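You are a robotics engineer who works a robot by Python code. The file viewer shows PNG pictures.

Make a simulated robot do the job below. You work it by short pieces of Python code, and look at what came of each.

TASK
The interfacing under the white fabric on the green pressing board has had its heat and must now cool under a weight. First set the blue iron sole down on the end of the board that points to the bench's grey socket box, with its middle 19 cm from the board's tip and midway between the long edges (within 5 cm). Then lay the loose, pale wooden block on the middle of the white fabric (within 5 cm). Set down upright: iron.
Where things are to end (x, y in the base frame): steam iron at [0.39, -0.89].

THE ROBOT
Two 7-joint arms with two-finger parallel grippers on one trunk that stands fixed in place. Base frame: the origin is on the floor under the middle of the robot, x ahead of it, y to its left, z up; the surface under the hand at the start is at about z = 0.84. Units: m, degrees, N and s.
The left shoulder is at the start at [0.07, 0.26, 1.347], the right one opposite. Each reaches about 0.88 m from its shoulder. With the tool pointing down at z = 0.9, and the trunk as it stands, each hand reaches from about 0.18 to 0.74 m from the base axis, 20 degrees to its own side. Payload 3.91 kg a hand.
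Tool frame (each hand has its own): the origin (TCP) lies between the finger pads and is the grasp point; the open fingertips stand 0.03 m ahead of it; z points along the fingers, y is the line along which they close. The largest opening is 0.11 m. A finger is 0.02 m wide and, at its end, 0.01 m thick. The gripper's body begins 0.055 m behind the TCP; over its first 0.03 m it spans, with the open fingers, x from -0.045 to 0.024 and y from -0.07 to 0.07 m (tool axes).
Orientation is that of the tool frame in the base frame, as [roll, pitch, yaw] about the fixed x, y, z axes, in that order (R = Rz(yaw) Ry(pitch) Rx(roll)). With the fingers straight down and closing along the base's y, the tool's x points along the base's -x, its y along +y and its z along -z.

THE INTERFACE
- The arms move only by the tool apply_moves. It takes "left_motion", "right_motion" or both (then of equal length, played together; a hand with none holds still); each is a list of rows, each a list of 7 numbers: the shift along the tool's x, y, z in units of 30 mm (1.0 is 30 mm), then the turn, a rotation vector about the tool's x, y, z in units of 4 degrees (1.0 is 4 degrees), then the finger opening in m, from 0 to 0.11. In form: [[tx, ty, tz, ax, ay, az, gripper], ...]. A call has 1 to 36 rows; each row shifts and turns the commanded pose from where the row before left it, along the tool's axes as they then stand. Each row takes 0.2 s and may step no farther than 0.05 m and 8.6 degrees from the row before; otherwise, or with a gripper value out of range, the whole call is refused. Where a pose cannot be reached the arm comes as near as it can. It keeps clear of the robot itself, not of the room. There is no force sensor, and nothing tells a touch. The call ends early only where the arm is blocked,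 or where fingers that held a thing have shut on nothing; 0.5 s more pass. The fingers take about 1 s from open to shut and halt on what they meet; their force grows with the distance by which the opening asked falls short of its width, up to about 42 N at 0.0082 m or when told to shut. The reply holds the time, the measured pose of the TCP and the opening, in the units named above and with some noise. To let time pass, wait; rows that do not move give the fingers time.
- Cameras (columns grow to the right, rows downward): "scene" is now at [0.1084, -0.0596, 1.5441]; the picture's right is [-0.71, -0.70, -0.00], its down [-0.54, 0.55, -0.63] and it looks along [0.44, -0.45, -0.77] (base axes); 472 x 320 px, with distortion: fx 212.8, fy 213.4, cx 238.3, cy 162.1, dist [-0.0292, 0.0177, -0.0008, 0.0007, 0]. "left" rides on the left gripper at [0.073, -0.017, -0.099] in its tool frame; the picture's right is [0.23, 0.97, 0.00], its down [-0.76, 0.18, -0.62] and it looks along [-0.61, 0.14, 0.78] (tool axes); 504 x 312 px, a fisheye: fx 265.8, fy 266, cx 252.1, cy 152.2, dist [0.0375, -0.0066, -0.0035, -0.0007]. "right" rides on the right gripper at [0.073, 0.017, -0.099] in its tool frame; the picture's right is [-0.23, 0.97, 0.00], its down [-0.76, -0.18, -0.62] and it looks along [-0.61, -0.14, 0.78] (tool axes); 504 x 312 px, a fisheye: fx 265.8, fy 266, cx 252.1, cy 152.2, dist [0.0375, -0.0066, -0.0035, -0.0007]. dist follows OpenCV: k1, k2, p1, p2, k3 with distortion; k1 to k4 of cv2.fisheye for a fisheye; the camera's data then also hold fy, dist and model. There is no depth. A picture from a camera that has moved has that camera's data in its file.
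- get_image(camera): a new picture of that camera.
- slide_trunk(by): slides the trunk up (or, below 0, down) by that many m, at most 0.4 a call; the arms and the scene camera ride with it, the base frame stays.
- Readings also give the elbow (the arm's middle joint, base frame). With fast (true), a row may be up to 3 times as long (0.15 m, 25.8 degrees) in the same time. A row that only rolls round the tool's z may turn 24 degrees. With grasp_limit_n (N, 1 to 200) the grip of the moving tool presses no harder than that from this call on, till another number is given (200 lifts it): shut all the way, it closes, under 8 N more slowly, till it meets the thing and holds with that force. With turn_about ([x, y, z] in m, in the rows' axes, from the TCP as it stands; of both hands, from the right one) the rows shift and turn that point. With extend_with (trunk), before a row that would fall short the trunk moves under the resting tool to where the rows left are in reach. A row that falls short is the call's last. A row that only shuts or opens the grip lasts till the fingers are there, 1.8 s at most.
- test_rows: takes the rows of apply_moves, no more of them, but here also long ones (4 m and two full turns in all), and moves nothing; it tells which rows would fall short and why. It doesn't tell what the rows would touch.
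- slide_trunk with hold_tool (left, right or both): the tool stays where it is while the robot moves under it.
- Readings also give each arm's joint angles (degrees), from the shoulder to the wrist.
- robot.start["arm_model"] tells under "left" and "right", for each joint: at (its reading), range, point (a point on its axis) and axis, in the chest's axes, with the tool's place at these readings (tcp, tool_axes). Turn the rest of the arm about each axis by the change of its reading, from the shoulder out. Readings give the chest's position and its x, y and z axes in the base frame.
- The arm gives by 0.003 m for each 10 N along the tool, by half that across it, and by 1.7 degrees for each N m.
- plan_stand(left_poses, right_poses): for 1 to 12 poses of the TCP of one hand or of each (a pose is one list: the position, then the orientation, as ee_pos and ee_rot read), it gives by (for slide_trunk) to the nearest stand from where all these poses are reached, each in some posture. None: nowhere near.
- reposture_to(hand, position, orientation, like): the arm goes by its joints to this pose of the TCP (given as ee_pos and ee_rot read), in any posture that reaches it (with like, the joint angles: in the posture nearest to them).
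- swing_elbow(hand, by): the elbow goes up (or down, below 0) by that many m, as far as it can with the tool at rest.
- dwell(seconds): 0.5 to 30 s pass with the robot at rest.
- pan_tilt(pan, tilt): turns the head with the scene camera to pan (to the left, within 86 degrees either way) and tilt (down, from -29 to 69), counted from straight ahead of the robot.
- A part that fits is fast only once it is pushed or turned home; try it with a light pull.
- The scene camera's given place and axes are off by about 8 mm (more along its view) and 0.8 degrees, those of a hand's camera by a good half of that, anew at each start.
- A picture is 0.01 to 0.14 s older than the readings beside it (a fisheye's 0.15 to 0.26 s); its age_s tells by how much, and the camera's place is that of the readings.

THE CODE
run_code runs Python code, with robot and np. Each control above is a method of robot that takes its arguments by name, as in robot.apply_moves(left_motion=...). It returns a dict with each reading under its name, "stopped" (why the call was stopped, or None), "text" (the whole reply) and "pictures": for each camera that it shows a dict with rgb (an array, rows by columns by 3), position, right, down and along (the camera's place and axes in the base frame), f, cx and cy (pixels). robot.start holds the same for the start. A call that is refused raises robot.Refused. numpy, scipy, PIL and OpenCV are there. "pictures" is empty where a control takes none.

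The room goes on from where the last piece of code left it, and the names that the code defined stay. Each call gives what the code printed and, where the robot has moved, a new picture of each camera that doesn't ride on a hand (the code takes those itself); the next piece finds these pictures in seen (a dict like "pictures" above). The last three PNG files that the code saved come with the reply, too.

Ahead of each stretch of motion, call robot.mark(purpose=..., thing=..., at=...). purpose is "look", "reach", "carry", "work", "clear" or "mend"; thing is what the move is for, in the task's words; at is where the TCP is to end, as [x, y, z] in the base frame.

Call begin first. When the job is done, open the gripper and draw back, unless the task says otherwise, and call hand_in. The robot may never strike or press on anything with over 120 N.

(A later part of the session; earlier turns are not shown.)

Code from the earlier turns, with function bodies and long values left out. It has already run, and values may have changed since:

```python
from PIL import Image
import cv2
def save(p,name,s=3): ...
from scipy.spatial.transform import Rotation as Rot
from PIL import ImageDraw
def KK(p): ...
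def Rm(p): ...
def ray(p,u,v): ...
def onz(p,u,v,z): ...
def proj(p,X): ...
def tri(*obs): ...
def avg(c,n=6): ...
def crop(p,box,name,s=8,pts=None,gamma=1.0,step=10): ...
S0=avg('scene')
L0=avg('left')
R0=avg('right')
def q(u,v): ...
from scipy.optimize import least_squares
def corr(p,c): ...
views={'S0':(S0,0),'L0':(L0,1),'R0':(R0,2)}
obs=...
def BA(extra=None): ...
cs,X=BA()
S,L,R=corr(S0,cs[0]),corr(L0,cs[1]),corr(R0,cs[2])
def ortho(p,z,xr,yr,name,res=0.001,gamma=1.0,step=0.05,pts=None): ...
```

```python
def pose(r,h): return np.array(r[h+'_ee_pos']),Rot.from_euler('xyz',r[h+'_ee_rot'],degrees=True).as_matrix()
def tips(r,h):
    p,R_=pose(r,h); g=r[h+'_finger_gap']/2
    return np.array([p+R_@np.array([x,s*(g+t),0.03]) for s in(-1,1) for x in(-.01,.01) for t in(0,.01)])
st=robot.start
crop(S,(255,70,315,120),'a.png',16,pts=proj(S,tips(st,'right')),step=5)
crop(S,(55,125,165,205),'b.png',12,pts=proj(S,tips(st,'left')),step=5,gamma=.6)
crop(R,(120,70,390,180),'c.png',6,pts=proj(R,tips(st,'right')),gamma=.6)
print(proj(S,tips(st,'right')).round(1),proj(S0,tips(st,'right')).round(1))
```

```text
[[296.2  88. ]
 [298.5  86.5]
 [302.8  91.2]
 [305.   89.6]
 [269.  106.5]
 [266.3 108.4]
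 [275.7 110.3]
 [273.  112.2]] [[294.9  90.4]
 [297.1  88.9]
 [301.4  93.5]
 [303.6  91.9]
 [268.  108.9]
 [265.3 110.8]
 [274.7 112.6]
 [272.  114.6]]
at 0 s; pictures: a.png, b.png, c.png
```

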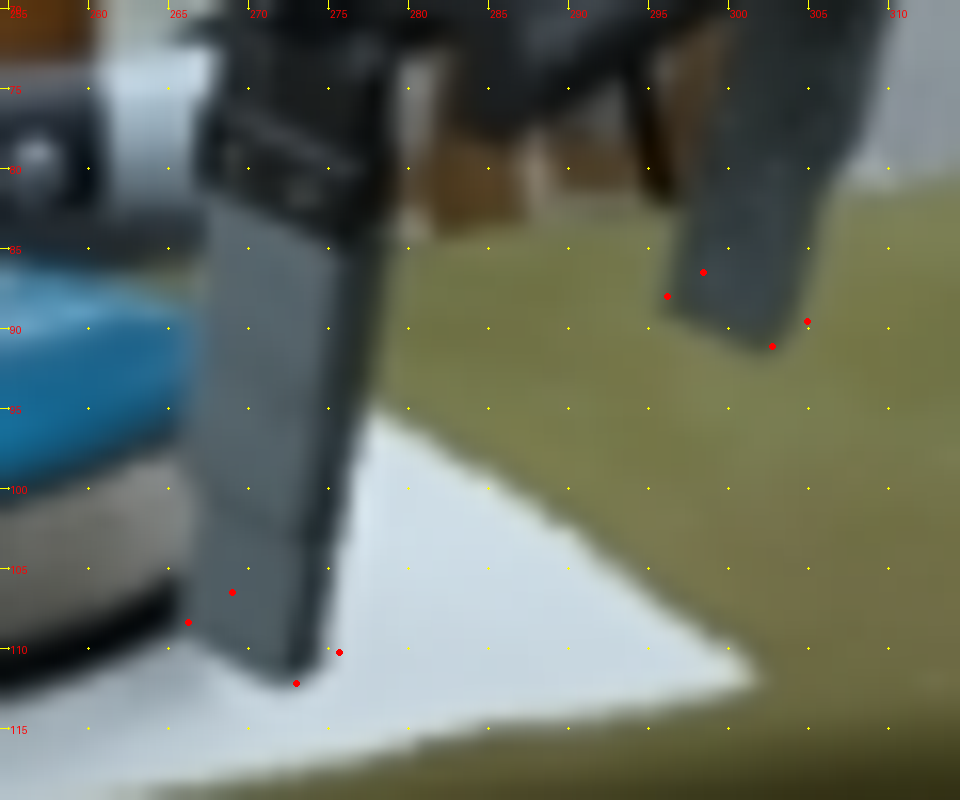

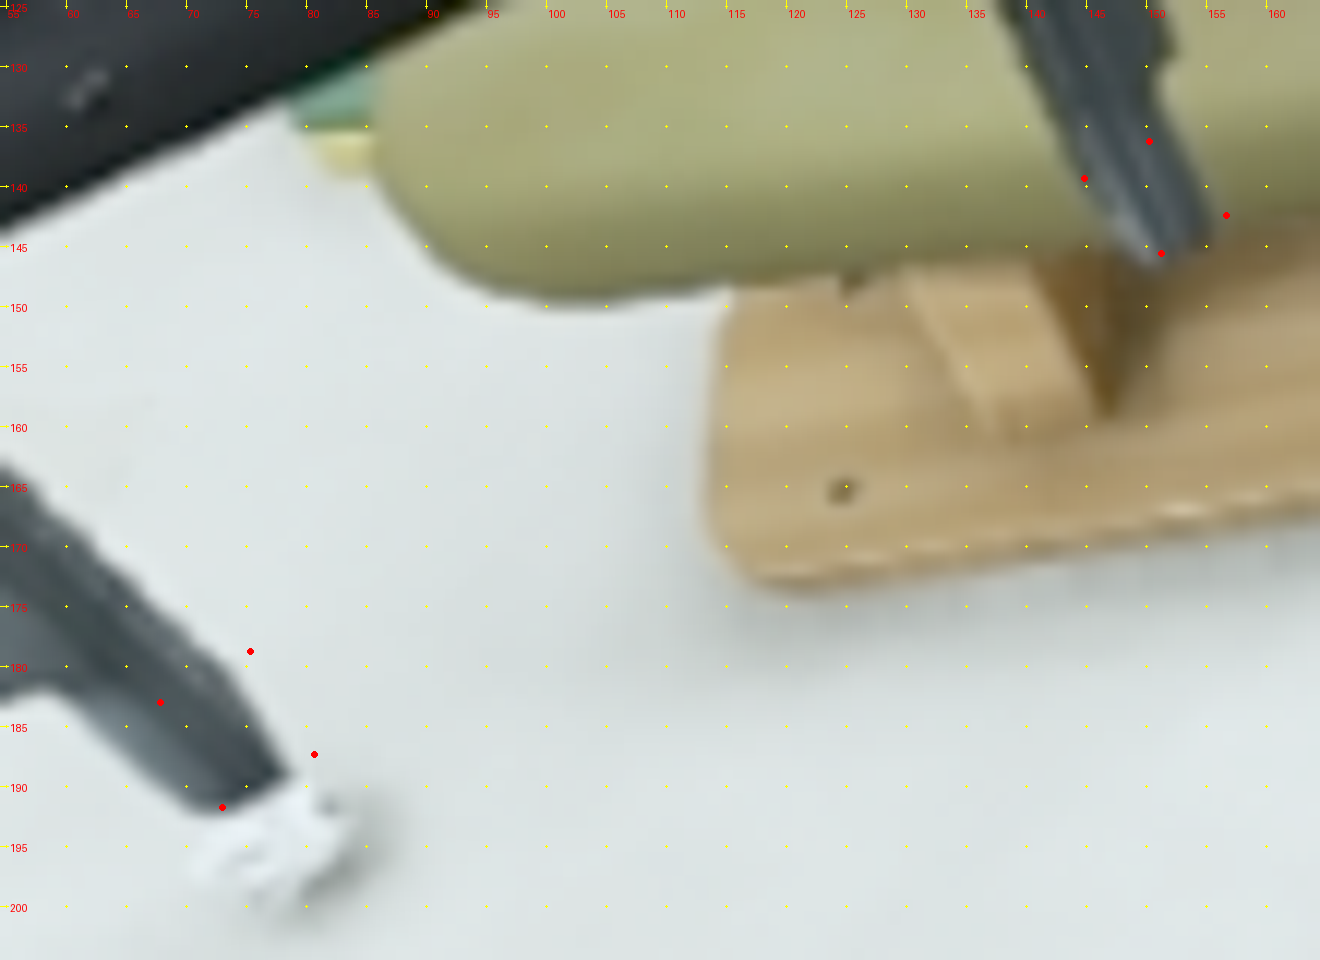

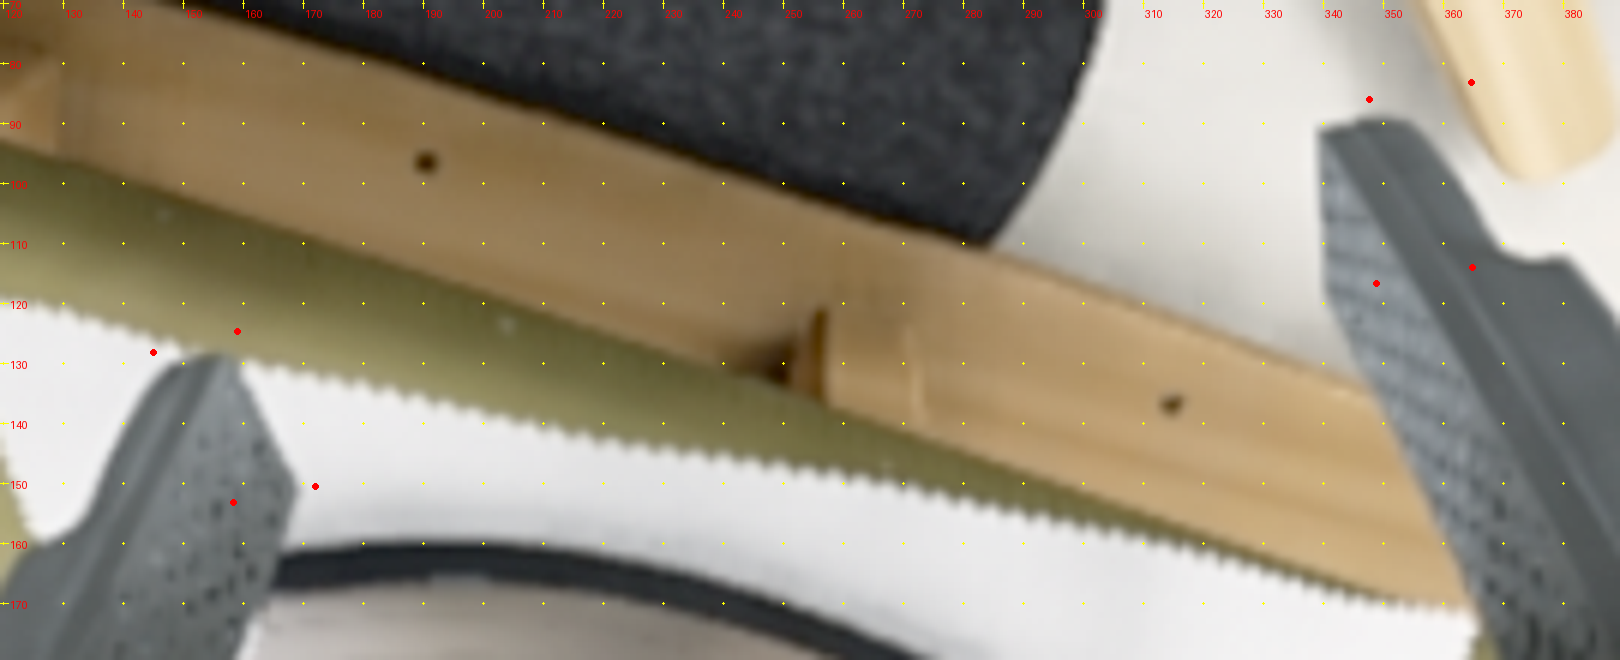

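```python
def tp(r,h,x,s):
    p,R_=pose(r,h); return p+R_@np.array([x,s*r[h+'_finger_gap']/2,0.03])
w=0.0093
known=[('R0',tp(st,'right',w,-1),(158,129),1.5),('R0',tp(st,'right',-w,-1),(169,151),1.5),('R0',tp(st,'right',w,1),(339,91),1.5),('R0',tp(st,'right',-w,1),(340,118),1.5),
('L0',tp(st,'left',w,-1),(160.5,77),1.5),('L0',tp(st,'left',-w,-1),(159,106),1.5),('L0',tp(st,'left',w,1),(353.7,118),1.5),('L0',tp(st,'left',-w,1),(341.3,142),1.5),
('S0',tp(st,'right',-w,-1),(295.7,89),.8),('S0',tp(st,'right',w,-1),(302.3,92),.8),('S0',tp(st,'left',w,-1),(150.5,146.5),1),('S0',tp(st,'left',w,1),(78.7,189),1)]
def extra(X,V):
    r=[]
    for v,P3,uv,s in known: r+=list((proj(V[v],P3)[0]-uv)/s)
    return r
cs,X=BA(extra)
S,L,R=corr(S0,cs[0]),corr(L0,cs[1]),corr(R0,cs[2])
zb=X['f1'][2]
ortho(S,zb,(0.15,1.0),(-1.2,0.1),'a.png',pts=[(0.39,-0.89)])
ortho(R,zb,(0.15,1.0),(-1.2,0.1),'b.png',pts=[(0.39,-0.89)])
ortho(L,zb,(0.4,0.9),(-.8,-0.2),'c.png',res=0.0005,gamma=.7)
```

```text
cost 12.587482851363513
[[-2.36  0.36  5.78 -0.27  0.19 -0.17]
 [-5.13  2.22  2.75 -0.16  0.01  0.13]
 [ 2.65 -2.77 -8.32 -0.04 -0.2  -0.07]]
s1 [ 0.8149 -0.1179  0.8591]
s2 [ 0.6422 -0.3761  0.859 ]
s3 [ 0.4749 -0.6261  0.859 ]
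s4 [ 0.3415 -0.8262  0.8591]
f1 [ 0.4016 -0.7071  1.0275]
f2 [ 0.6264 -0.3025  1.0166]
sp1 [ 0.4714 -0.5718  0.9933]
b1 [0.8155 0.0725 0.8541]
b2 [0.7944 0.1379 0.8493]
heel [ 0.61   -0.4649  1.0268]
at 0 s; pictures: a.png, b.png, c.png
```

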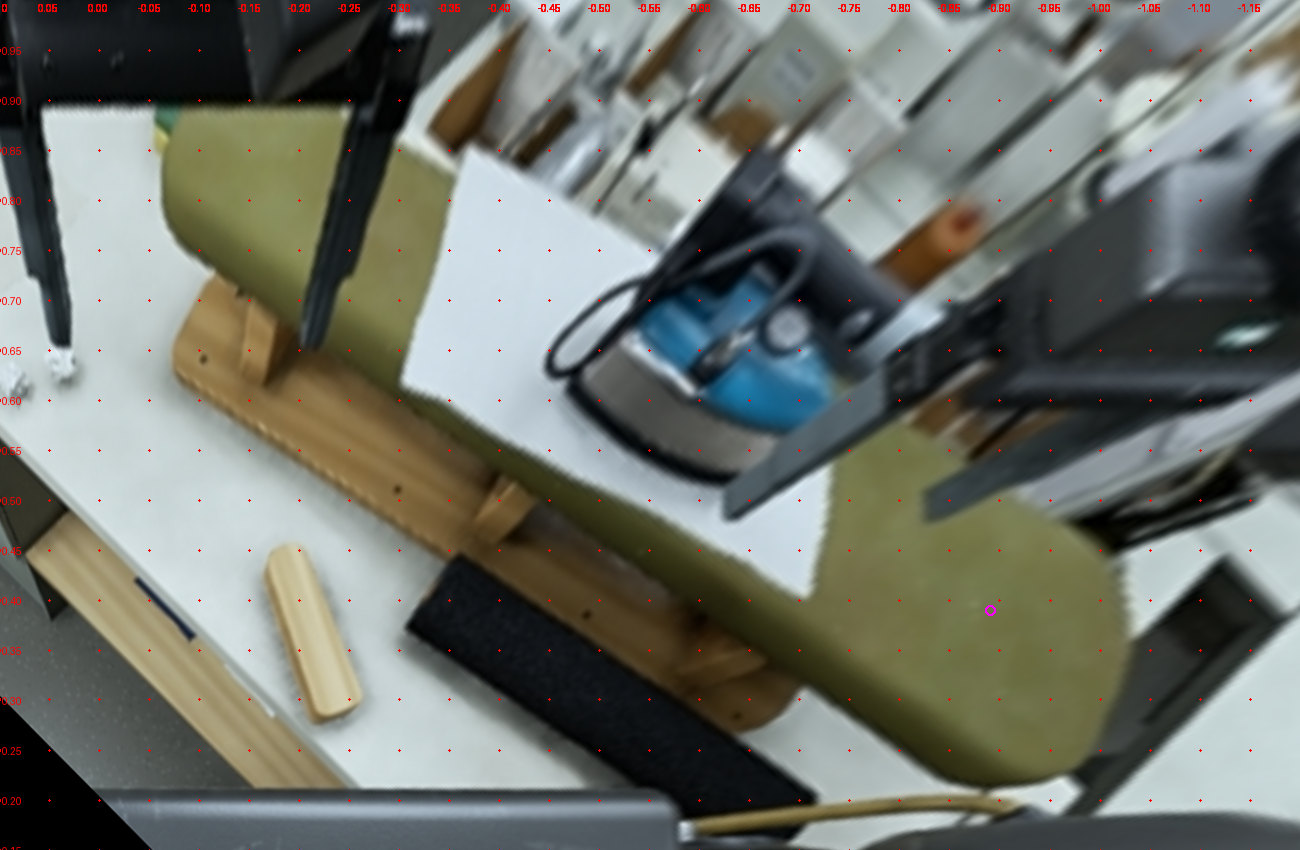

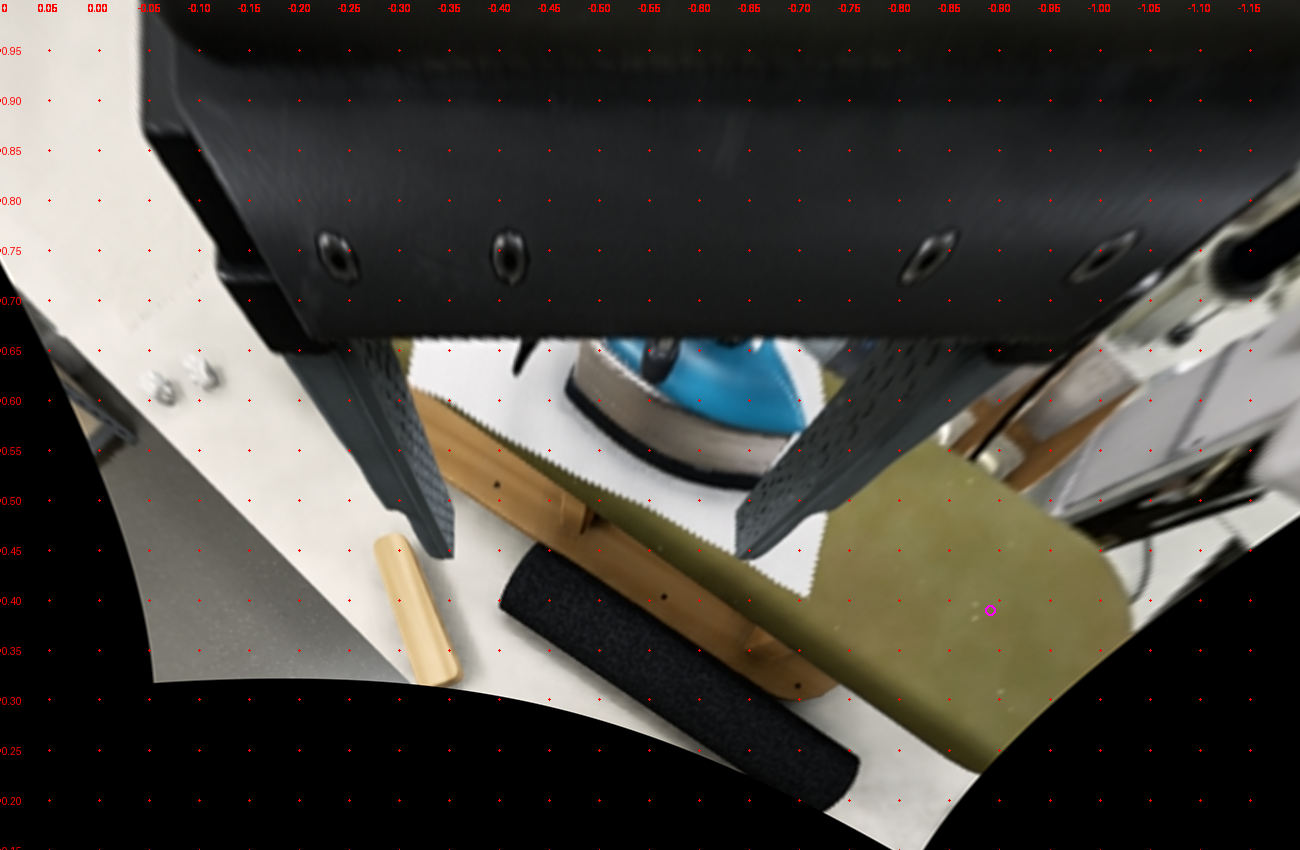

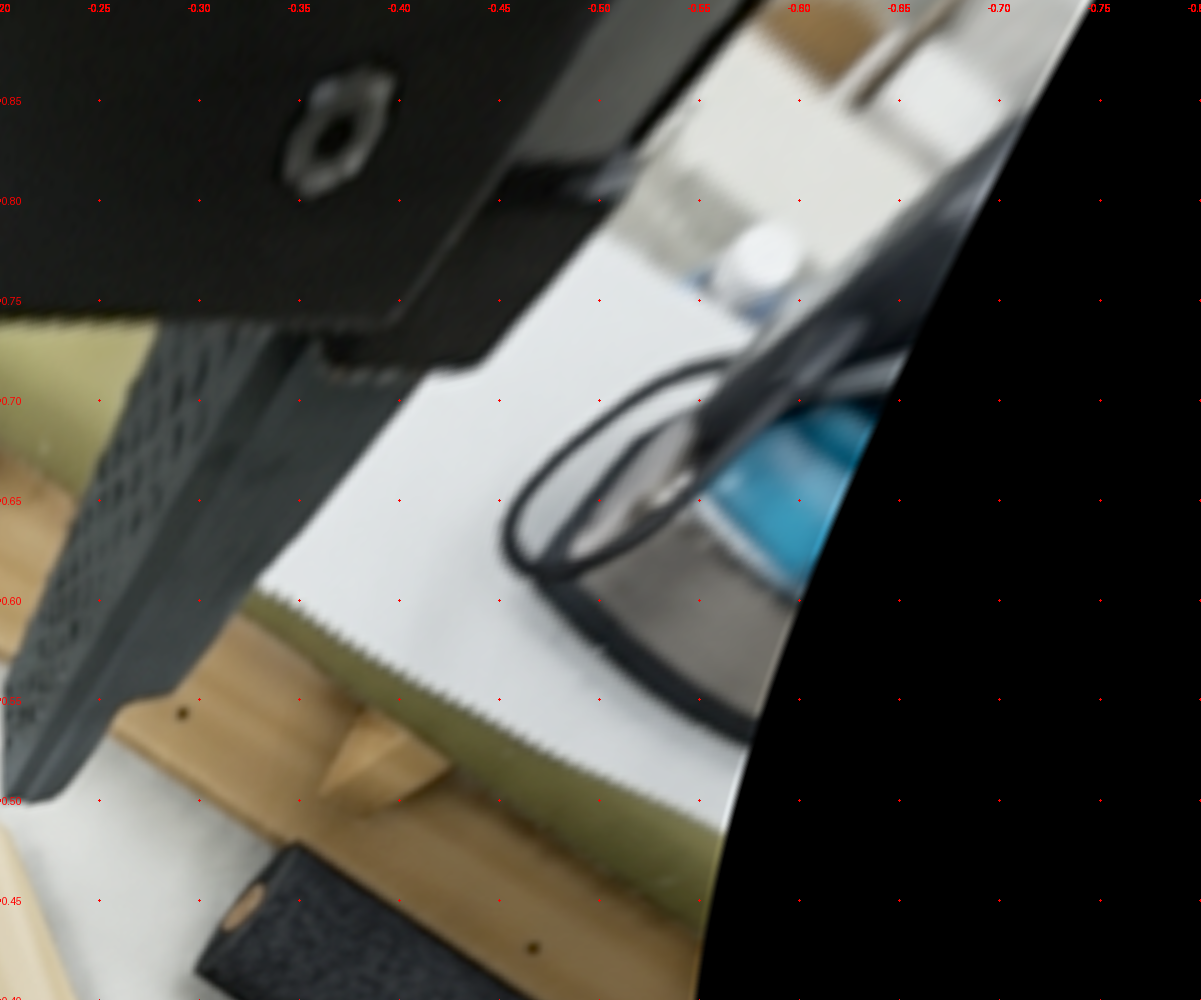

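```python
heel=np.array([0.645,-0.497,1.027]); a_=np.array([-0.635,-0.772,0]); a_/=np.linalg.norm(a_); n_=np.array([-a_[1],a_[0],0])
def onplane(p,u,v,o,n):
    d=ray(p,u,v); c=np.array(p['position']); return c+d*((o-c)@n)/(d@n)
def loc(P3): d=P3-heel; return np.array([d@a_,d@n_,d[2]]).round(4)
print(n_)
for nm,uv,off in [('h rear',(226,78.5),0),('h mid',(245,79),0),('h front',(264,78.5),0),('h top',(245,74.5),0),('h bot',(245,83.3),0),('dial',(247.3,86.7),0),('btn',(256.5,80),-.016),('post top',(218,75),0),('fit',(240.7,92),-0.04),('fit base',(240.7,99.5),-0.04),('hose top',(235,77.5),-0.04)]:
    P3=onplane(S,*uv,heel+off*n_,n_); print(nm,P3.round(3),loc(P3))
print('fit',loc(tri((S,240.7,93),(R,237,207))[0]),tri((S,240.7,93),(R,237,207)))
print('fitbase',loc(tri((S,240.7,100.5),(R,237,194.5))[0]))
print('bluetip',loc(onplane(R,155,189,heel,n_)))
AM=robot.start['arm_model']
def fk(h,qd,chest=np.array([0.0007,0,1.3464]),full=False):
    m=AM[h]; Rr=np.eye(3); t=np.zeros(3); pts=[]
    for i in range(7):
        ax=np.array(m['axis'][i]); pt=np.array(m['point'][i]); pts.append(Rr@pt+t+chest)
        Ri=Rot.from_rotvec(ax/np.linalg.norm(ax)*np.radians(qd[i]-m['at'][i])).as_matrix()
        t=t+Rr@(pt-Ri@pt); Rr=Rr@Ri
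    p=Rr@np.array(m['tcp'])+t+chest; Rt=Rr@np.array(m['tool_axes']).T
    return (p,Rt,np.array(pts)) if full else (p,Rt)
for e in [2,10,20,30,40,50,60]:
    qd=list(AM['right']['at']); qd[3]=e; _,_,pts=fk('right',qd,full=True); print(e,np.linalg.norm(pts[5]-pts[1]))
```

```text
[ 0.77230551 -0.63525129  0.        ]
h rear [ 0.624 -0.522  1.15 ] [ 0.0328 -0.      0.1233]
h mid [ 0.582 -0.574  1.145] [0.0994 0.     0.1176]
h front [ 0.539 -0.626  1.143] [ 0.1673 -0.      0.1158]
h top [ 0.582 -0.573  1.161] [ 0.099  -0.      0.1344]
h bot [ 0.582 -0.574  1.128] [ 0.0999 -0.      0.1011]
dial [ 0.576 -0.581  1.114] [0.1087 0.     0.0871]
btn [ 0.545 -0.593  1.148] [ 0.1375 -0.016   0.1209]
post top [ 0.641 -0.502  1.165] [ 0.0061 -0.      0.1376]
fit [ 0.563 -0.533  1.12 ] [ 0.0801 -0.04    0.0928]
fit base [ 0.563 -0.534  1.089] [ 0.0805 -0.04    0.0624]
hose top [ 0.576 -0.518  1.175] [ 0.0606 -0.04    0.1477]
fit [ 0.0815 -0.0435  0.0862] (array([ 0.5596, -0.5323,  1.1132]), [0.0045, 0.0045])
fitbase [ 0.0816 -0.0405  0.0556]
bluetip [ 0.2073 -0.      0.0616]
2 0.6400317044151086
10 0.6421089027261978
20 0.6405221331029662
30 0.6343021307485454
40 0.623503443695685
50 0.6082214716608194
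60 0.5885928719510708
at 0 s; pictures: none, as the robot has not moved
```

```python
from scipy.spatial.transform import Slerp
def toolR(yaw,roll=0,pitch=0):
    # tool x along heading yaw, z down; roll about the heading, pitch about the tool y
    x=np.array([np.cos(np.radians(yaw)),np.sin(np.radians(yaw)),0]); z=np.array([0,0,-1.]); y=np.cross(z,x)
    return np.c_[x,y,z]@Rot.from_euler('x',roll,degrees=True).as_matrix()@Rot.from_euler('y',pitch,degrees=True).as_matrix()
def rows_from(p0,R0_,poses):
    rows=[];p=np.array(p0);Rr=R0_
    for p1,R1,g in poses:
        t=Rr.T@(np.array(p1)-p)/0.03; wv=np.degrees(Rot.from_matrix(Rr.T@R1).as_rotvec())/4
        rows.append([float(v) for v in list(t)+list(wv)+[g]]); p=np.array(p1);Rr=R1
    return rows
p0,R0_=pose(st,'right')
G=np.array([0.582,-0.574,1.155]); T=np.array([0.392,-0.887,1.155])
for roll,pitch,yawT in [(-25,0,-129.5),(-22,5,-129.5),(-20,0,-135),(-28,0,-129.5)]:
    Rg=toolR(-129.5,roll,pitch); Rt=toolR(yawT,roll,pitch)
    if Rg[0,2]<0: Rg=toolR(-129.5,-roll,pitch); Rt=toolR(yawT,-roll,pitch)
    print(roll,pitch,Rg[:,2].round(2))
    up=np.array([0,0,.05])
    r=robot.test_rows(right_motion=rows_from(p0,R0_,[(G-0.1*Rg[:,2],Rg,.06),(G,Rg,.06),(G+up,Rg,.06),(T+up,Rt,.06),(T,Rt,.06)]))
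    print(r['text'])
print(toolR(-129.5,25)[:,2])
```

```text
-25 0 [ 0.33 -0.27 -0.91]
every row is in reach
-22 5 [ 0.23 -0.3  -0.92]
every row is in reach
-20 0 [ 0.26 -0.22 -0.94]
every row is in reach
-28 0 [ 0.36 -0.3  -0.88]
every row is in reach
[ 0.32610264 -0.26881827 -0.90630779]
at 0 s; pictures: scene
```

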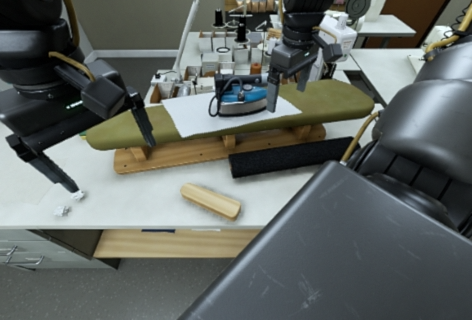

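```python
for roll,pitch,yawT in [(0,0,-129.5),(10,0,-129.5),(15,0,-129.5),(20,0,-129.5),(20,0,-124),(24,0,-124),(0,25,-110),(0,25,-95),(15,10,-124)]:
    Rg=toolR(-129.5,roll,pitch); Rt=toolR(yawT,roll,pitch)
    r=robot.test_rows(right_motion=rows_from(p0,R0_,[(G-0.1*Rg[:,2],Rg,.06),(G,Rg,.06),(G+up,Rg,.06),(T+up,Rt,.06),(T,Rt,.06)]))
    print(roll,pitch,yawT,np.linalg.norm(T-0.19*Rt[:,2]-[.0705,-.26,1.3464]).round(3),r['text'][:300])
def ik(h,p,Rr,q0,chest=np.array([0.0007,0,1.3464])):
    rg=np.array(AM[h]['range']); q0=np.clip(q0,rg[:,0]+1.01,rg[:,1]-1.01)
    def f(qd):
        a,B=fk(h,qd,chest); return np.r_[(a-p)*1000,np.degrees(Rot.from_matrix(B.T@Rr).as_rotvec())*2,(qd-q0)*0.02]
    s=least_squares(f,q0,bounds=(rg[:,0]+1,rg[:,1]-1)); return s.x,np.linalg.norm(s.fun[:6])
qq=np.array(st['right_joint angles'])
Rg=toolR(-129.5,23,0)
for nm,p,Rr in [('pre',G-0.1*Rg[:,2],Rg),('G',G,Rg),('T',T,Rg),('Tup',T-.1*Rg[:,2],Rg),('Bup',np.array([.45,-.26,1.0]),toolR(-164)),('B',np.array([.45,-.26,.875]),toolR(-164)),('F',np.array([.62,-.53,1.06]),toolR(-124))]:
    qq,e=ik('right',p,Rr,qq); print(nm,qq.round(0),round(e,2),fk('right',qq,full=True)[2][3].round(2))
```

```text
0 0 -129.5 0.705 right hand would fall short: row 4, 5 (row 4: joint 1 at its end (1 is at the shoulder); short by 0.041 m and 0.0 degrees; no clear posture reaches the last pose from here; it does with the tool turned by [-19.0, -23.0, 0.0] degrees about the base axes; with extend_with the robot looks for a place f
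10 0 -129.5 0.674 every row is in reach
15 0 -129.5 0.66 every row is in reach
20 0 -129.5 0.646 every row is in reach
20 0 -124 0.649 every row is in reach
24 0 -124 0.638 every row is in reach
0 25 -110 0.653 right hand would fall short: row 1, 2, 3, 4 (row 1: joint 2, 5 at its end (1 is at the shoulder); short by 0.1 m and 20.0 degrees; another posture of the arm reaches the last pose; with extend_with the robot looks for a place from which the rows are in reach)
0 25 -95 0.638 right hand would fall short: row 1, 2, 3, 4 (row 1: joint 2, 5 at its end (1 is at the shoulder); short by 0.1 m and 20.0 degrees; another posture of the arm reaches the last pose; with extend_with the robot looks for a place from which the rows are in reach)
15 10 -124 0.646 every row is in reach
pre [-31. 140.  10.  97. -48.  14.  80.] 0.02 [ 0.25 -0.5   1.58]
G [-46. 138.  11.  89. -40.   9.  79.] 0.0 [ 0.3  -0.51  1.52]
T [-34. 114. -20.  54. -25.  35.  42.] 0.02 [ 0.18 -0.61  1.45]
Tup [-12. 123. -35.  65. -31.  36.  40.] 0.01 [ 0.13 -0.59  1.53]
Bup [-65. 146.  28. 122. -29.  -4. 148.] 29.85 [ 0.37 -0.46  1.46]
B [-65. 146.  11. 121.  -7.  -6. 138.] 123.54 [ 0.37 -0.47  1.45]
F [-65. 146.  10.  70. -24.  35.  80.] 14.05 [ 0.37 -0.47  1.45]
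at 0 s; pictures: scene
```

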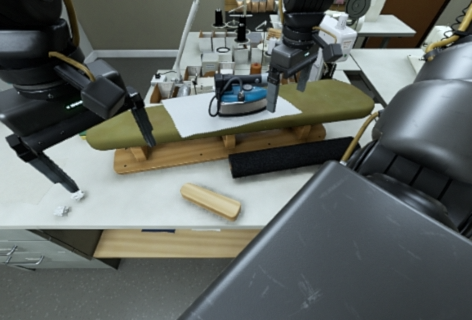

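```python
rng=np.random.default_rng(0)
def sols(h,p,Rr,n=25,chest=np.array([0.0007,0,1.3464])):
    rg=np.array(AM[h]['range']); out=[]
    for i in range(n):
        qd,e=ik(h,p,Rr,rng.uniform(rg[:,0],rg[:,1]),chest)
        if e<0.5: out.append(qd)
    return sorted(out,key=lambda q_:fk(h,q_,chest,full=True)[2][3][2])
B=np.array([.45,-.26,.875]);F=np.array([.62,-.53,1.06])
for nm,p,Rr in [('T15',T,toolR(-129.5,15)),('T12',T,toolR(-129.5,12)),('G15',G,toolR(-129.5,15)),('B',B,toolR(-164)),('F',F,toolR(-124))]:
    print(nm)
    ss=sols('right',p,Rr,16)
    for qd in ss[::max(1,len(ss)//6)]: print(qd.round(0),fk('right',qd,full=True)[2][3].round(2))
Rg=toolR(-129.5,15)
r=robot.test_rows(right_motion=rows_from(p0,R0_,[(G-0.1*Rg[:,2],Rg,.06),(G,Rg,.06),(G+up,Rg,.06),(T+up,Rg,.06),(T,Rg,.06),(T-.09*Rg[:,2],Rg,.06),(np.array([.42,-.4,1.17]),toolR(-155),.1),(B+[0,0,.12],toolR(-164),.1),(B,toolR(-164),.1),(B+[0,0,.25],toolR(-164),.1),(F+up,toolR(-124),.1),(F,toolR(-124),.1)]))
print(r['text'])
```

```text
T15
[  51.   56.   42.   45.   -5. -101. -112.] [ 0.24 -0.58  1.24]
[  59.   56.   28.   37.   36.  -98. -147.] [ 0.25 -0.58  1.27]
[  85.   58.   22.    9.   56.  -75. -168.] [ 0.26 -0.59  1.36]
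[  90.   59.   21.    3.   55.  -70. -167.] [ 0.26 -0.59  1.38]
[121.  60. 133.  34.  42.  49. 100.] [ 0.23 -0.6   1.41]
[-48. 118. -20.  43. -18.  50.  49.] [ 0.21 -0.6   1.44]
[-47. 119. -26.  45. -10.  51.  56.] [ 0.21 -0.6   1.44]
[-50. 121. -36.  44.  10.  51.  72.] [ 0.22 -0.6   1.44]
[131.  60. 146.  45.   6.  51.  69.] [ 0.22 -0.6   1.44]
[131.  60. 146.  45.   6.  51.  69.] [ 0.22 -0.6   1.44]
[131.  60. 146.  45.   6.  51.  69.] [ 0.22 -0.6   1.44]
T12
[  54.   57.   37.   40.   -0. -100. -115.] [ 0.24 -0.59  1.26]
[  54.   58.   39.   39.  -12. -100. -105.] [ 0.23 -0.59  1.26]
[  55.   59.   40.   38.  -16. -100. -102.] [ 0.23 -0.59  1.26]
[ 68.  67.  25.  17. -46. -88. -74.] [ 0.21 -0.61  1.32]
[ 81.  69.   7.   7. -47. -80. -72.] [ 0.21 -0.61  1.36]
[ 81.  69.   6.   6. -47. -79. -72.] [ 0.21 -0.61  1.36]
[-65. 117.   3.  25. -41.  59.  29.] [ 0.24 -0.6   1.39]
[-65. 117.   3.  25. -41.  58.  28.] [ 0.24 -0.6   1.39]
[-55. 118. -13.  36. -24.  57.  44.] [ 0.23 -0.6   1.42]
[126.  60. 146.  39.  13.  57.  75.] [ 0.23 -0.6   1.43]
[126.  60. 146.  39.  13.  57.  75.] [ 0.23 -0.6   1.43]
G15
[ 96.   3.  86.  71.  83.  -4. 145.] [ 0.44 -0.31  1.39]
[ 105.   57. -104.   71.  -83.   -4.   53.] [ 0.3  -0.56  1.4 ]
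[ 105.   57. -104.   71.  -83.   -4.   53.] [ 0.3  -0.56  1.4 ]
[ 99.   3.  91.  73.  79.  -0. 143.] [ 0.44 -0.31  1.4 ]
[ 107.   56. -107.   72.  -82.   -3.   54.] [ 0.3  -0.56  1.41]
[ 120.   53. -133.   76.  -68.    8.   61.] [ 0.3  -0.55  1.45]
[ 125.   49. -146.   78.  -60.   14.   65.] [ 0.3  -0.54  1.47]
[ 125.   49. -146.   78.  -60.   14.   65.] [ 0.3  -0.54  1.47]
[-47. 146.  -2.  84. -26.  25.  84.] [ 0.32 -0.47  1.54]
[127.  16. 146.  84.  18.  26. 109.] [ 0.37 -0.38  1.54]
[127.  16. 146.  84.  18.  26. 109.] [ 0.37 -0.38  1.54]
B
[   8.    1.   -1.  105.    2. -112.  -17.] [ 0.15 -0.26  0.98]
[   8.    4.   -7.  105.   12. -113.  -21.] [ 0.15 -0.28  0.98]
[  10.   11.  -19.  104.   34. -114.  -31.] [ 0.17 -0.32  0.98]
[  10.   11.  -19.  104.   35. -114.  -31.] [ 0.17 -0.32  0.98]
[ 56.  37. -79.  98. -83. -28. 130.] [ 0.34 -0.46  1.17]
[  70.   37. -102.  100.  -68.  -20.  135.] [ 0.37 -0.46  1.23]
[  88.   28. -135.  103.  -44.  -11.  145.] [ 0.41 -0.42  1.31]
[  90.   25. -142.  103.  -39.  -10.  147.] [ 0.42 -0.4   1.32]
F
[  91.   36. -106.   31.  -83.   14.   30.] [ 0.39 -0.46  1.35]
[  91.   36. -105.   32.  -83.   13.   30.] [ 0.39 -0.46  1.35]
[  91.   36. -105.   32.  -83.   13.   30.] [ 0.39 -0.46  1.35]
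[  91.   36. -106.   32.  -83.   13.   30.] [ 0.39 -0.46  1.35]
[  91.   36. -106.   31.  -83.   13.   30.] [ 0.39 -0.46  1.35]
[ 91.  16. 105.  31.  83.  13. 166.] [ 0.43 -0.4   1.35]
[  94.   37. -116.   37.  -78.   20.   36.] [ 0.39 -0.46  1.36]
[  98.   37. -129.   44.  -70.   28.   44.] [ 0.39 -0.47  1.37]
[ 104.   36. -146.   52.  -55.   37.   57.] [ 0.39 -0.47  1.4 ]
right hand would fall short: row 8, 9, 10, 12 (row 8: joint 1, 2 at its end (1 is at the shoulder); short by 0.044 m and 2.0 degrees; another posture of the arm reaches the last pose; with extend_with the robot looks for a place from which the rows are in reach)
at 0 s; pictures: scene
```

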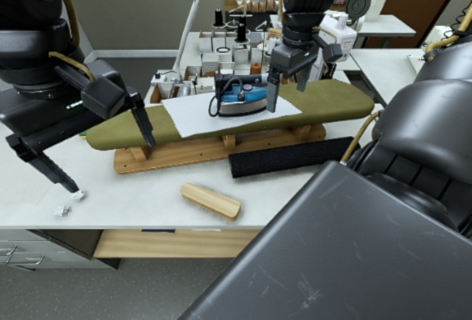

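```python
from scipy.interpolate import CubicSpline, PchipInterpolator
cmd={'p':p0.copy(),'R':R0_.copy(),'g':0.11}
def ease(n):
    t=np.arange(1,n+1)/n; return 0.5-0.5*np.cos(np.pi*t) if n>2 else t
def bez(ctrl,s):
    c=np.array(ctrl,float); tt=np.linspace(0,1,200)
    def ev(t):
        q_=c.copy()
        while len(q_)>1: q_=q_[:-1]*(1-t)+q_[1:]*t
        return q_[0]
    Pp=np.array([ev(t) for t in tt]); d=np.r_[0,np.cumsum(np.linalg.norm(np.diff(Pp,axis=0),axis=1))]
    if d[-1]<1e-9: return np.repeat(Pp[:1],len(s),0)
    return np.array([np.interp(s*d[-1],d,Pp[:,k]) for k in range(3)]).T
def path(ctrl,R1,g1,n,fr=None,rs=(0,1),gs=(0,1)):
    fr=fr or cmd; s=ease(n); Pp=bez([fr['p']]+list(ctrl),s)
    sl=Slerp([0,1],Rot.from_matrix([fr['R'],R1]))
    f=lambda a:np.clip((s-a[0])/(a[1]-a[0]),0,1)
    return [(Pp[i],sl(f(rs)[i]).as_matrix(),fr['g']+(g1-fr['g'])*f(gs)[i]) for i in range(n)]
def go(poses,**kw):
    global last
    rows=rows_from(cmd['p'],cmd['R'],poses)
    last=robot.apply_moves(right_motion=rows,**kw)
    cmd.update(p=np.array(poses[-1][0]),R=poses[-1][1],g=poses[-1][2])
    p,Rr=pose(last,'right')
    print('stopped',last['stopped'],'| pos',p,'err',(p-cmd['p']).round(4),'rot err',np.degrees(Rot.from_matrix(cmd['R'].T@Rr).as_rotvec()).round(2),'gap',last['right_finger_gap'],last['right_joint angles'],last['chest position'])
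    return last
def test(poses): print(robot.test_rows(right_motion=rows_from(cmd['p'],cmd['R'],poses))['text'])
Rg=toolR(-129.5,18)
pre=G-0.085*Rg[:,2]
ps=path([pre+[-.04,.02,.03],pre],Rg,0.06,11)
test(ps)
robot.mark(purpose='reach',thing='blue iron',at=[float(v) for v in G])
go(ps)
R1_=avg('right');S1_=avg('scene');L1_=avg('left')
R1=corr(R1_,cs[2]);S1=corr(S1_,cs[0])
hp=[heel+a_*t+[0,0,.118] for t in(0.03,.06,.1,.14,.17)]
crop(R1,(0,0,504,312),'a.png',3,gamma=.7,step=20,pts=proj(R1,hp))
crop(S1,(170,20,320,140),'b.png',9,gamma=0.7)
```

```text
every row is in reach
stopped None | pos [ 0.5627 -0.5598  1.2337] err [ 0.001  -0.0025 -0.0021] rot err [-0.2   0.38 -0.12] gap 0.0611 [-37.8, 137.7, 16.6, 87.9, -53.2, 19.9, 74.0] [0.0006, -0.0002, 1.3463]
at 3 s; pictures: scene, a.png, b.png
```

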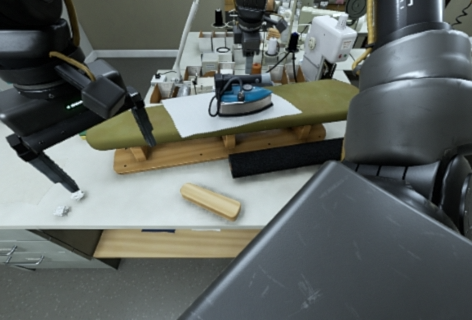

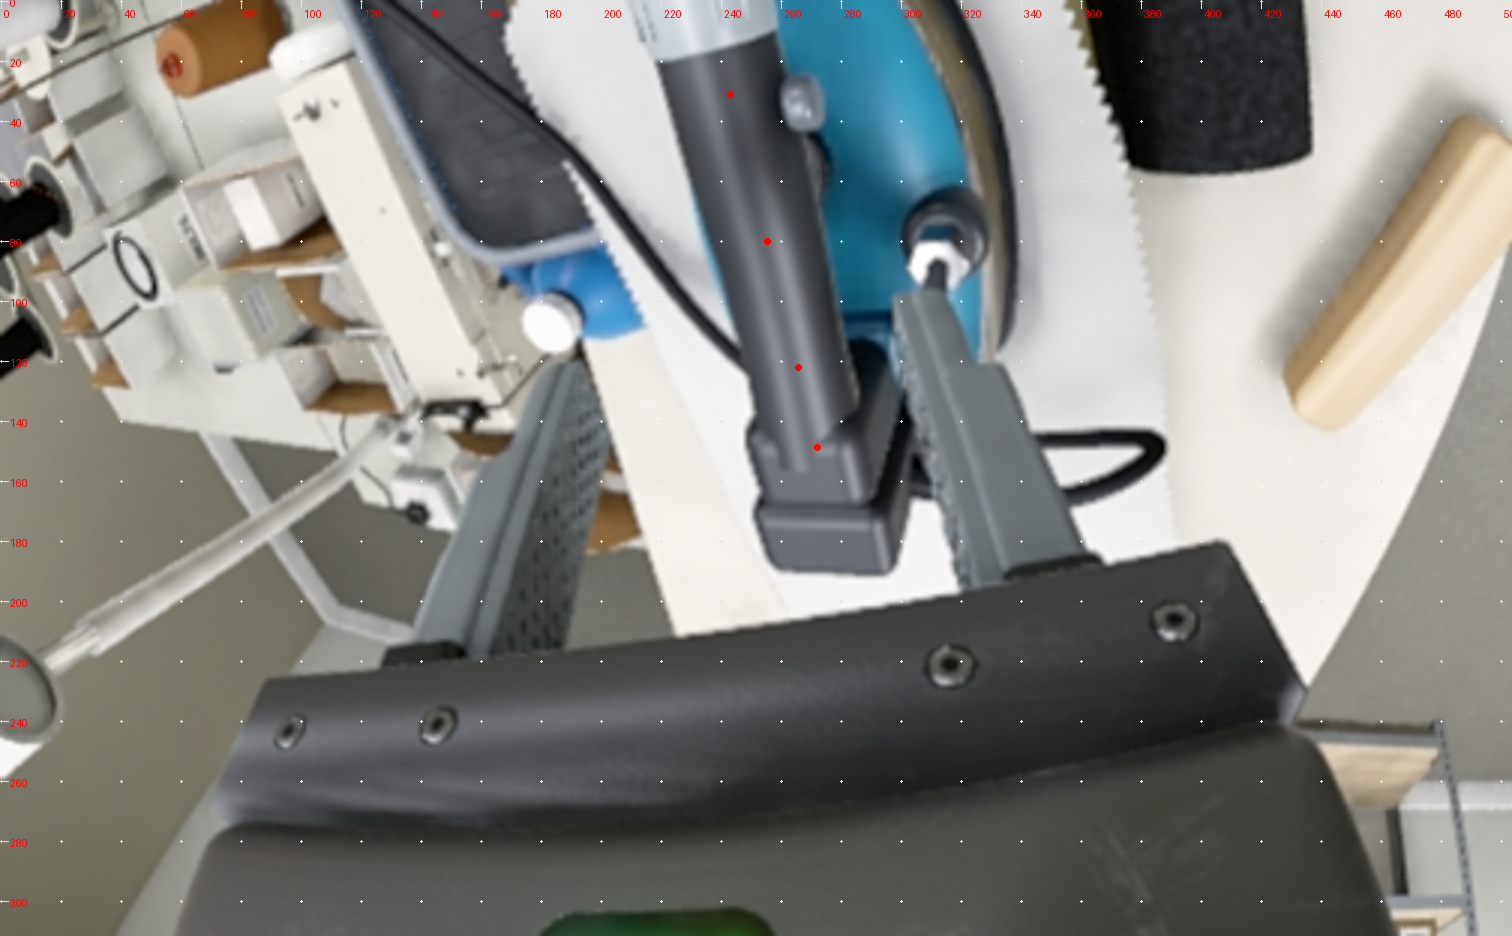

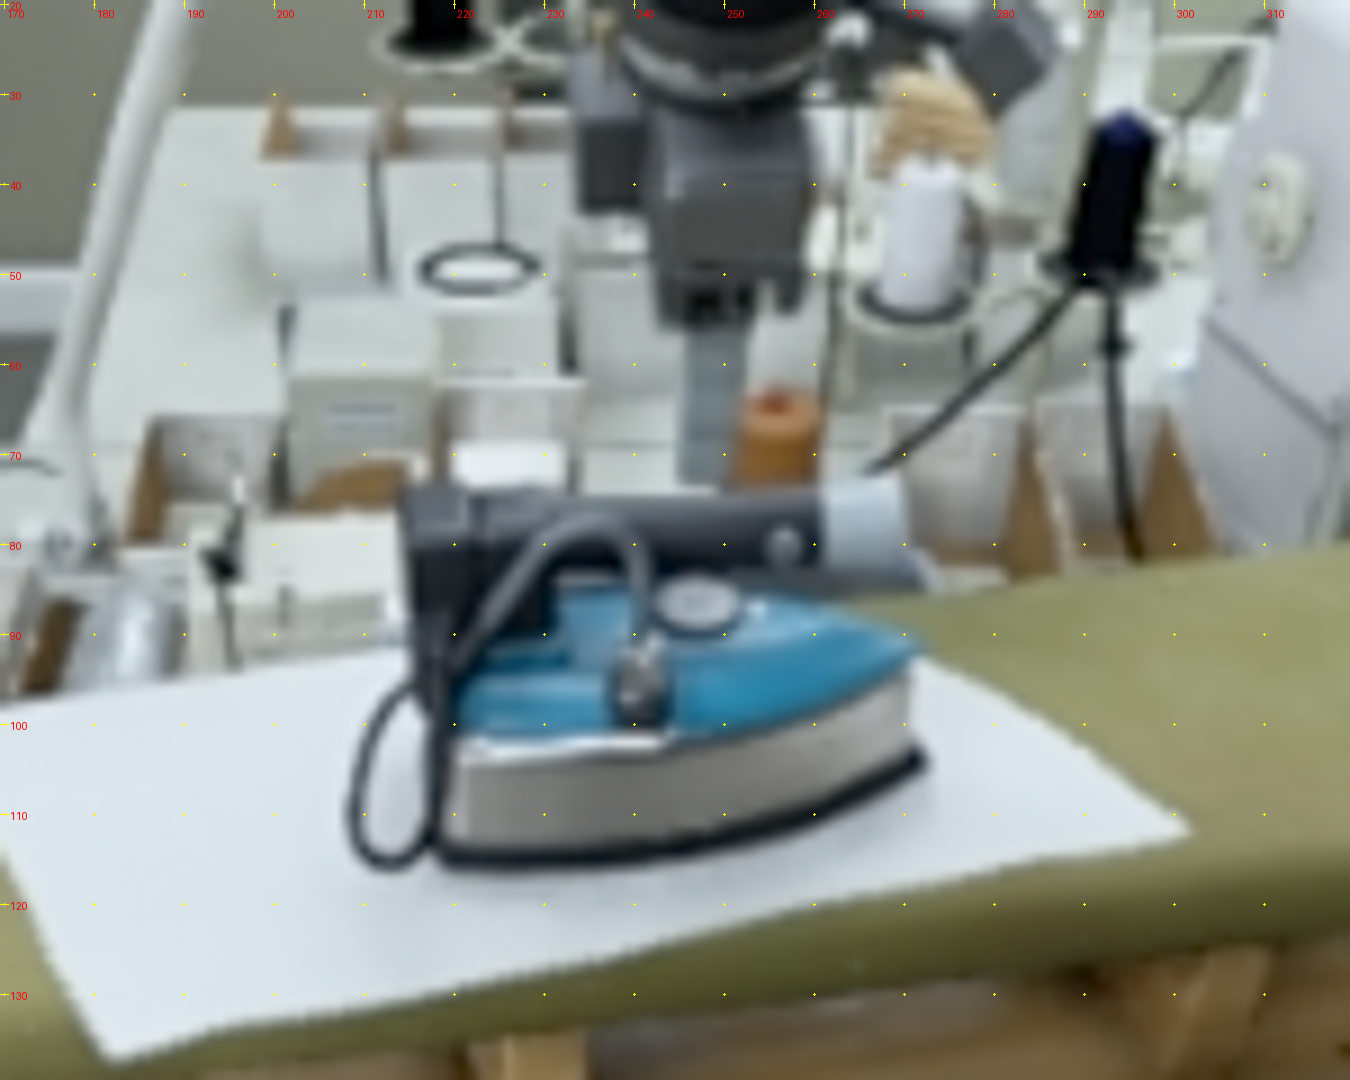

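```python
crop(R1,(190,0,400,200),'a.png',6,gamma=.55)
crop(L0,(0,60,90,180),'b.png',9,gamma=.5)
for nm,o in [('btn',[(S1,256.7,80),(R1,267.5,34)]),('nut',[(S1,240.7,91.5),(R1,312,87)]),('post top rear near',[(S1,214.5,79),(R1,297,190)]),('post top rear far',[(S1,214.5,73.5),(R1,256,189)]),('heel',[(S1,218,116),(R1,335,118),(R,282,184)]),('ring',[(S1,260.7,76),(R1,238,17)]),('loop',[(S1,213,115.5),(R1,386,149),(R,310,187)])]:
    P3,e=tri(*o); print(nm,P3,loc(P3),e)
tip=onz(S1,272.7,105,1.027); print('tip',tip,loc(tip))
print('bluetip',tri((S1,271.8,91),(R,155,189)))
ortho(R1,1.145,(0.47,.72),(-.7,-.42),'c.png',res=0.0003,gamma=.6,step=0.02,pts=[G])
```

```text
btn [ 0.5428 -0.5904  1.1501] [ 0.1371 -0.0196  0.1231] [0.0006, 0.0006]
nut [ 0.5637 -0.5335  1.1217] [ 0.0798 -0.0396  0.0947] [0.0004, 0.0004]
post top rear near [ 0.6319 -0.4782  1.1624] [-0.0062 -0.0221  0.1354] [0.0006, 0.0006]
post top rear far [ 0.6631 -0.504   1.1622] [-0.0061  0.0184  0.1352] [0.0016, 0.0016]
heel [ 0.6104 -0.4615  1.03  ] [-0.0054 -0.0493  0.003 ] [0.0004, 0.0053, 0.005]
ring [ 0.5448 -0.613   1.1552] [ 0.1532 -0.0037  0.1282] [0.0007, 0.0007]
loop [ 0.5725 -0.4136  1.0808] [-0.0184 -0.109   0.0538] [0.0029, 0.0028, 0.0049]
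tip [ 0.50938435 -0.66257045  1.027     ] [0.214  0.0004 0.    ]
bluetip (array([ 0.5225, -0.6639,  1.0812]), [0.0019, 0.0019])
at 3 s; pictures: a.png, b.png, c.png
```

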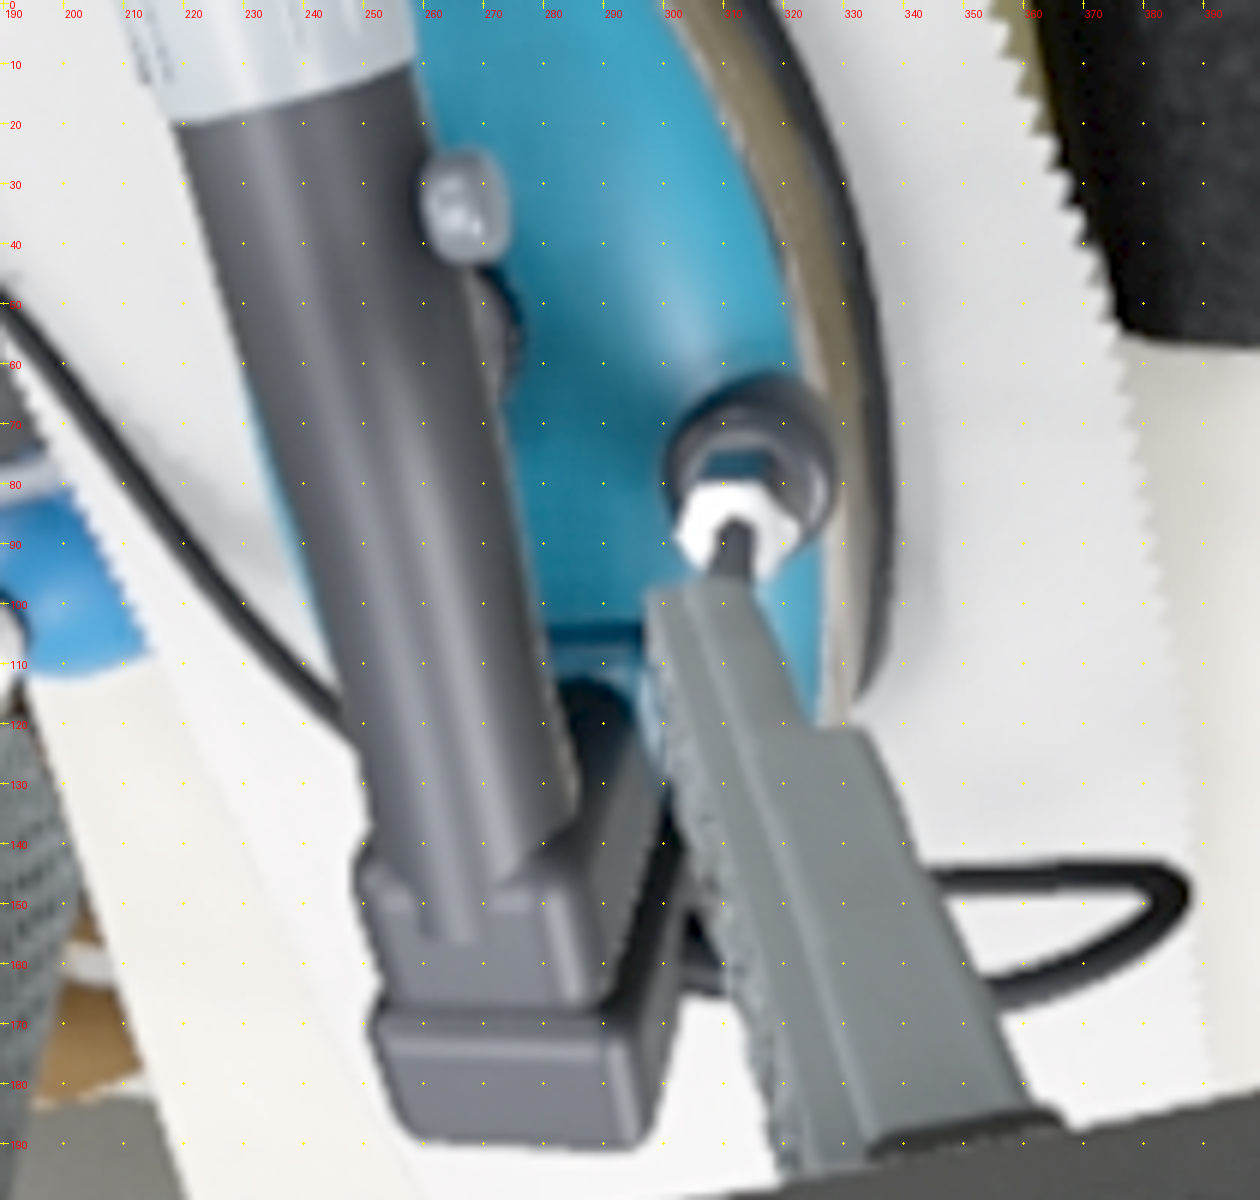

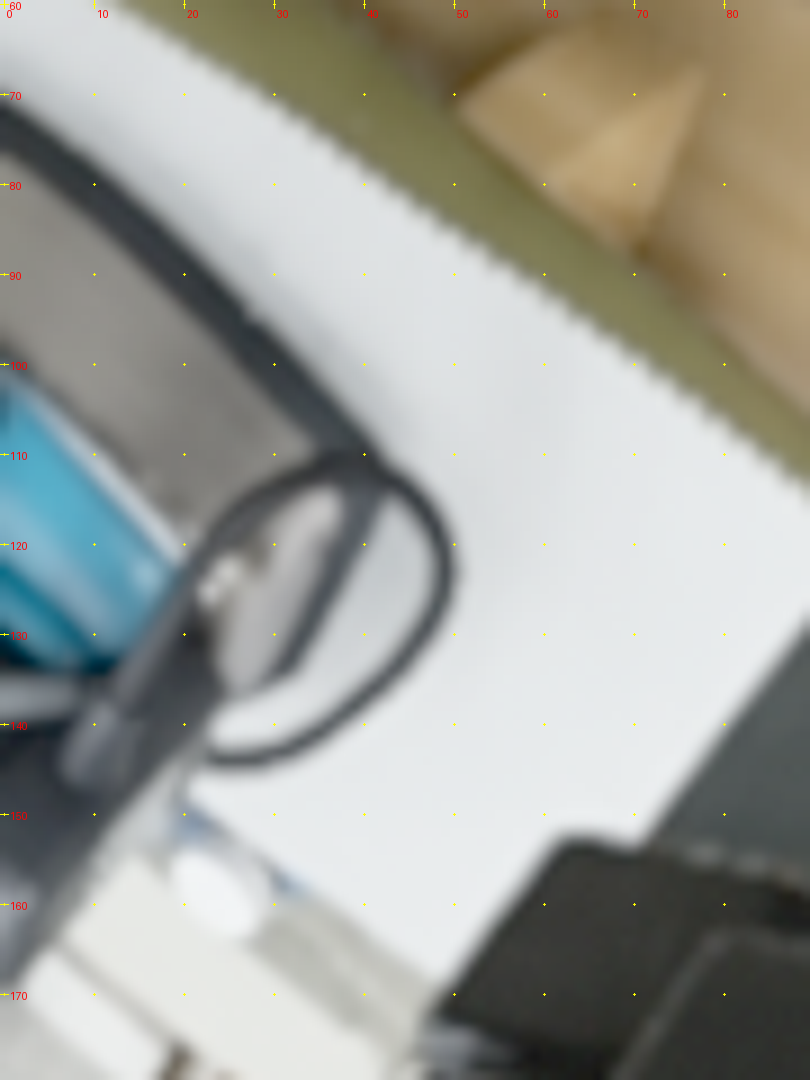

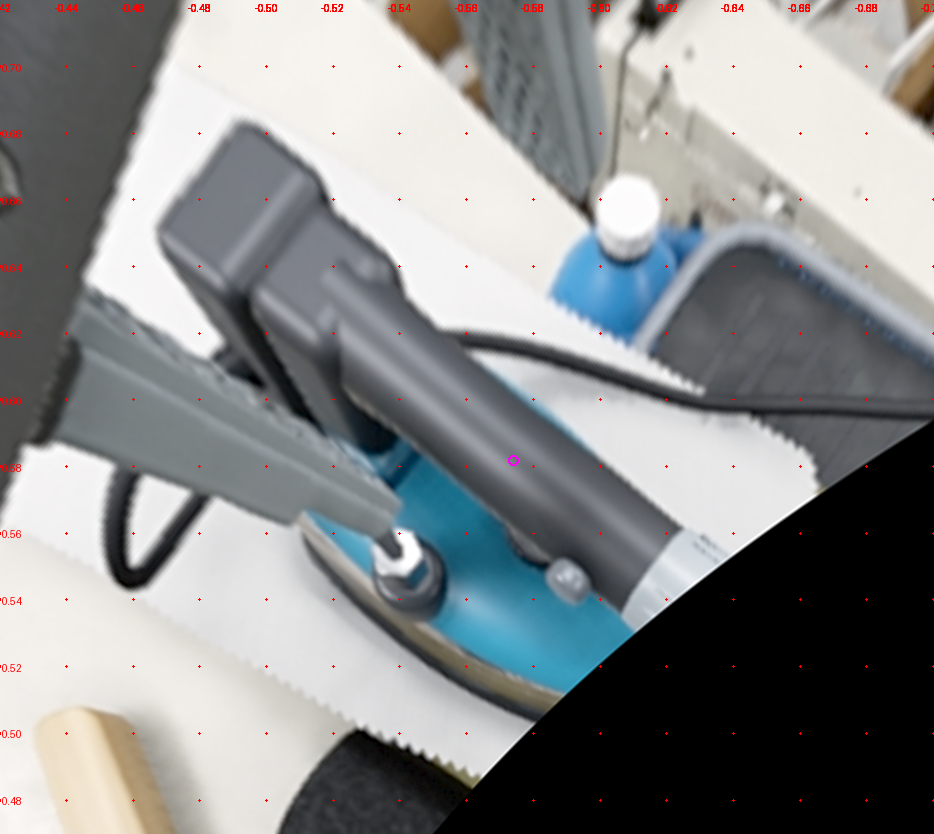

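```python
H=heel+a_*0.098-0.001*n_+[0,0,0.120]
Rg=toolR(-129.8,18)
G=H-0.012*Rg[:,2]
print(G)
robot.mark(purpose='reach',thing='blue iron',at=[float(v) for v in G])
go(path([G],Rg,0.05,6,gs=(0,.4)))
R2_=avg('right',3);S2_=avg('scene',3)
R2=corr(R2_,cs[2]);S2=corr(S2_,cs[0])
crop(R2,(0,0,504,312),'a.png',3,gamma=.7,step=20,pts=proj(R2,[H]))
crop(S2,(190,40,300,130),'b.png',11,gamma=0.7)
```

```text
[ 0.57912412 -0.56967703  1.15841268]
stopped None | pos [ 0.5792 -0.5707  1.1571] err [ 0.0001 -0.001  -0.0013] rot err [-0.2   0.29 -0.41] gap 0.0501 [-48.3, 136.0, 17.6, 84.7, -46.6, 14.9, 74.6] [0.0008, 0.0001, 1.3463]
at 5 s; pictures: scene, a.png, b.png
```

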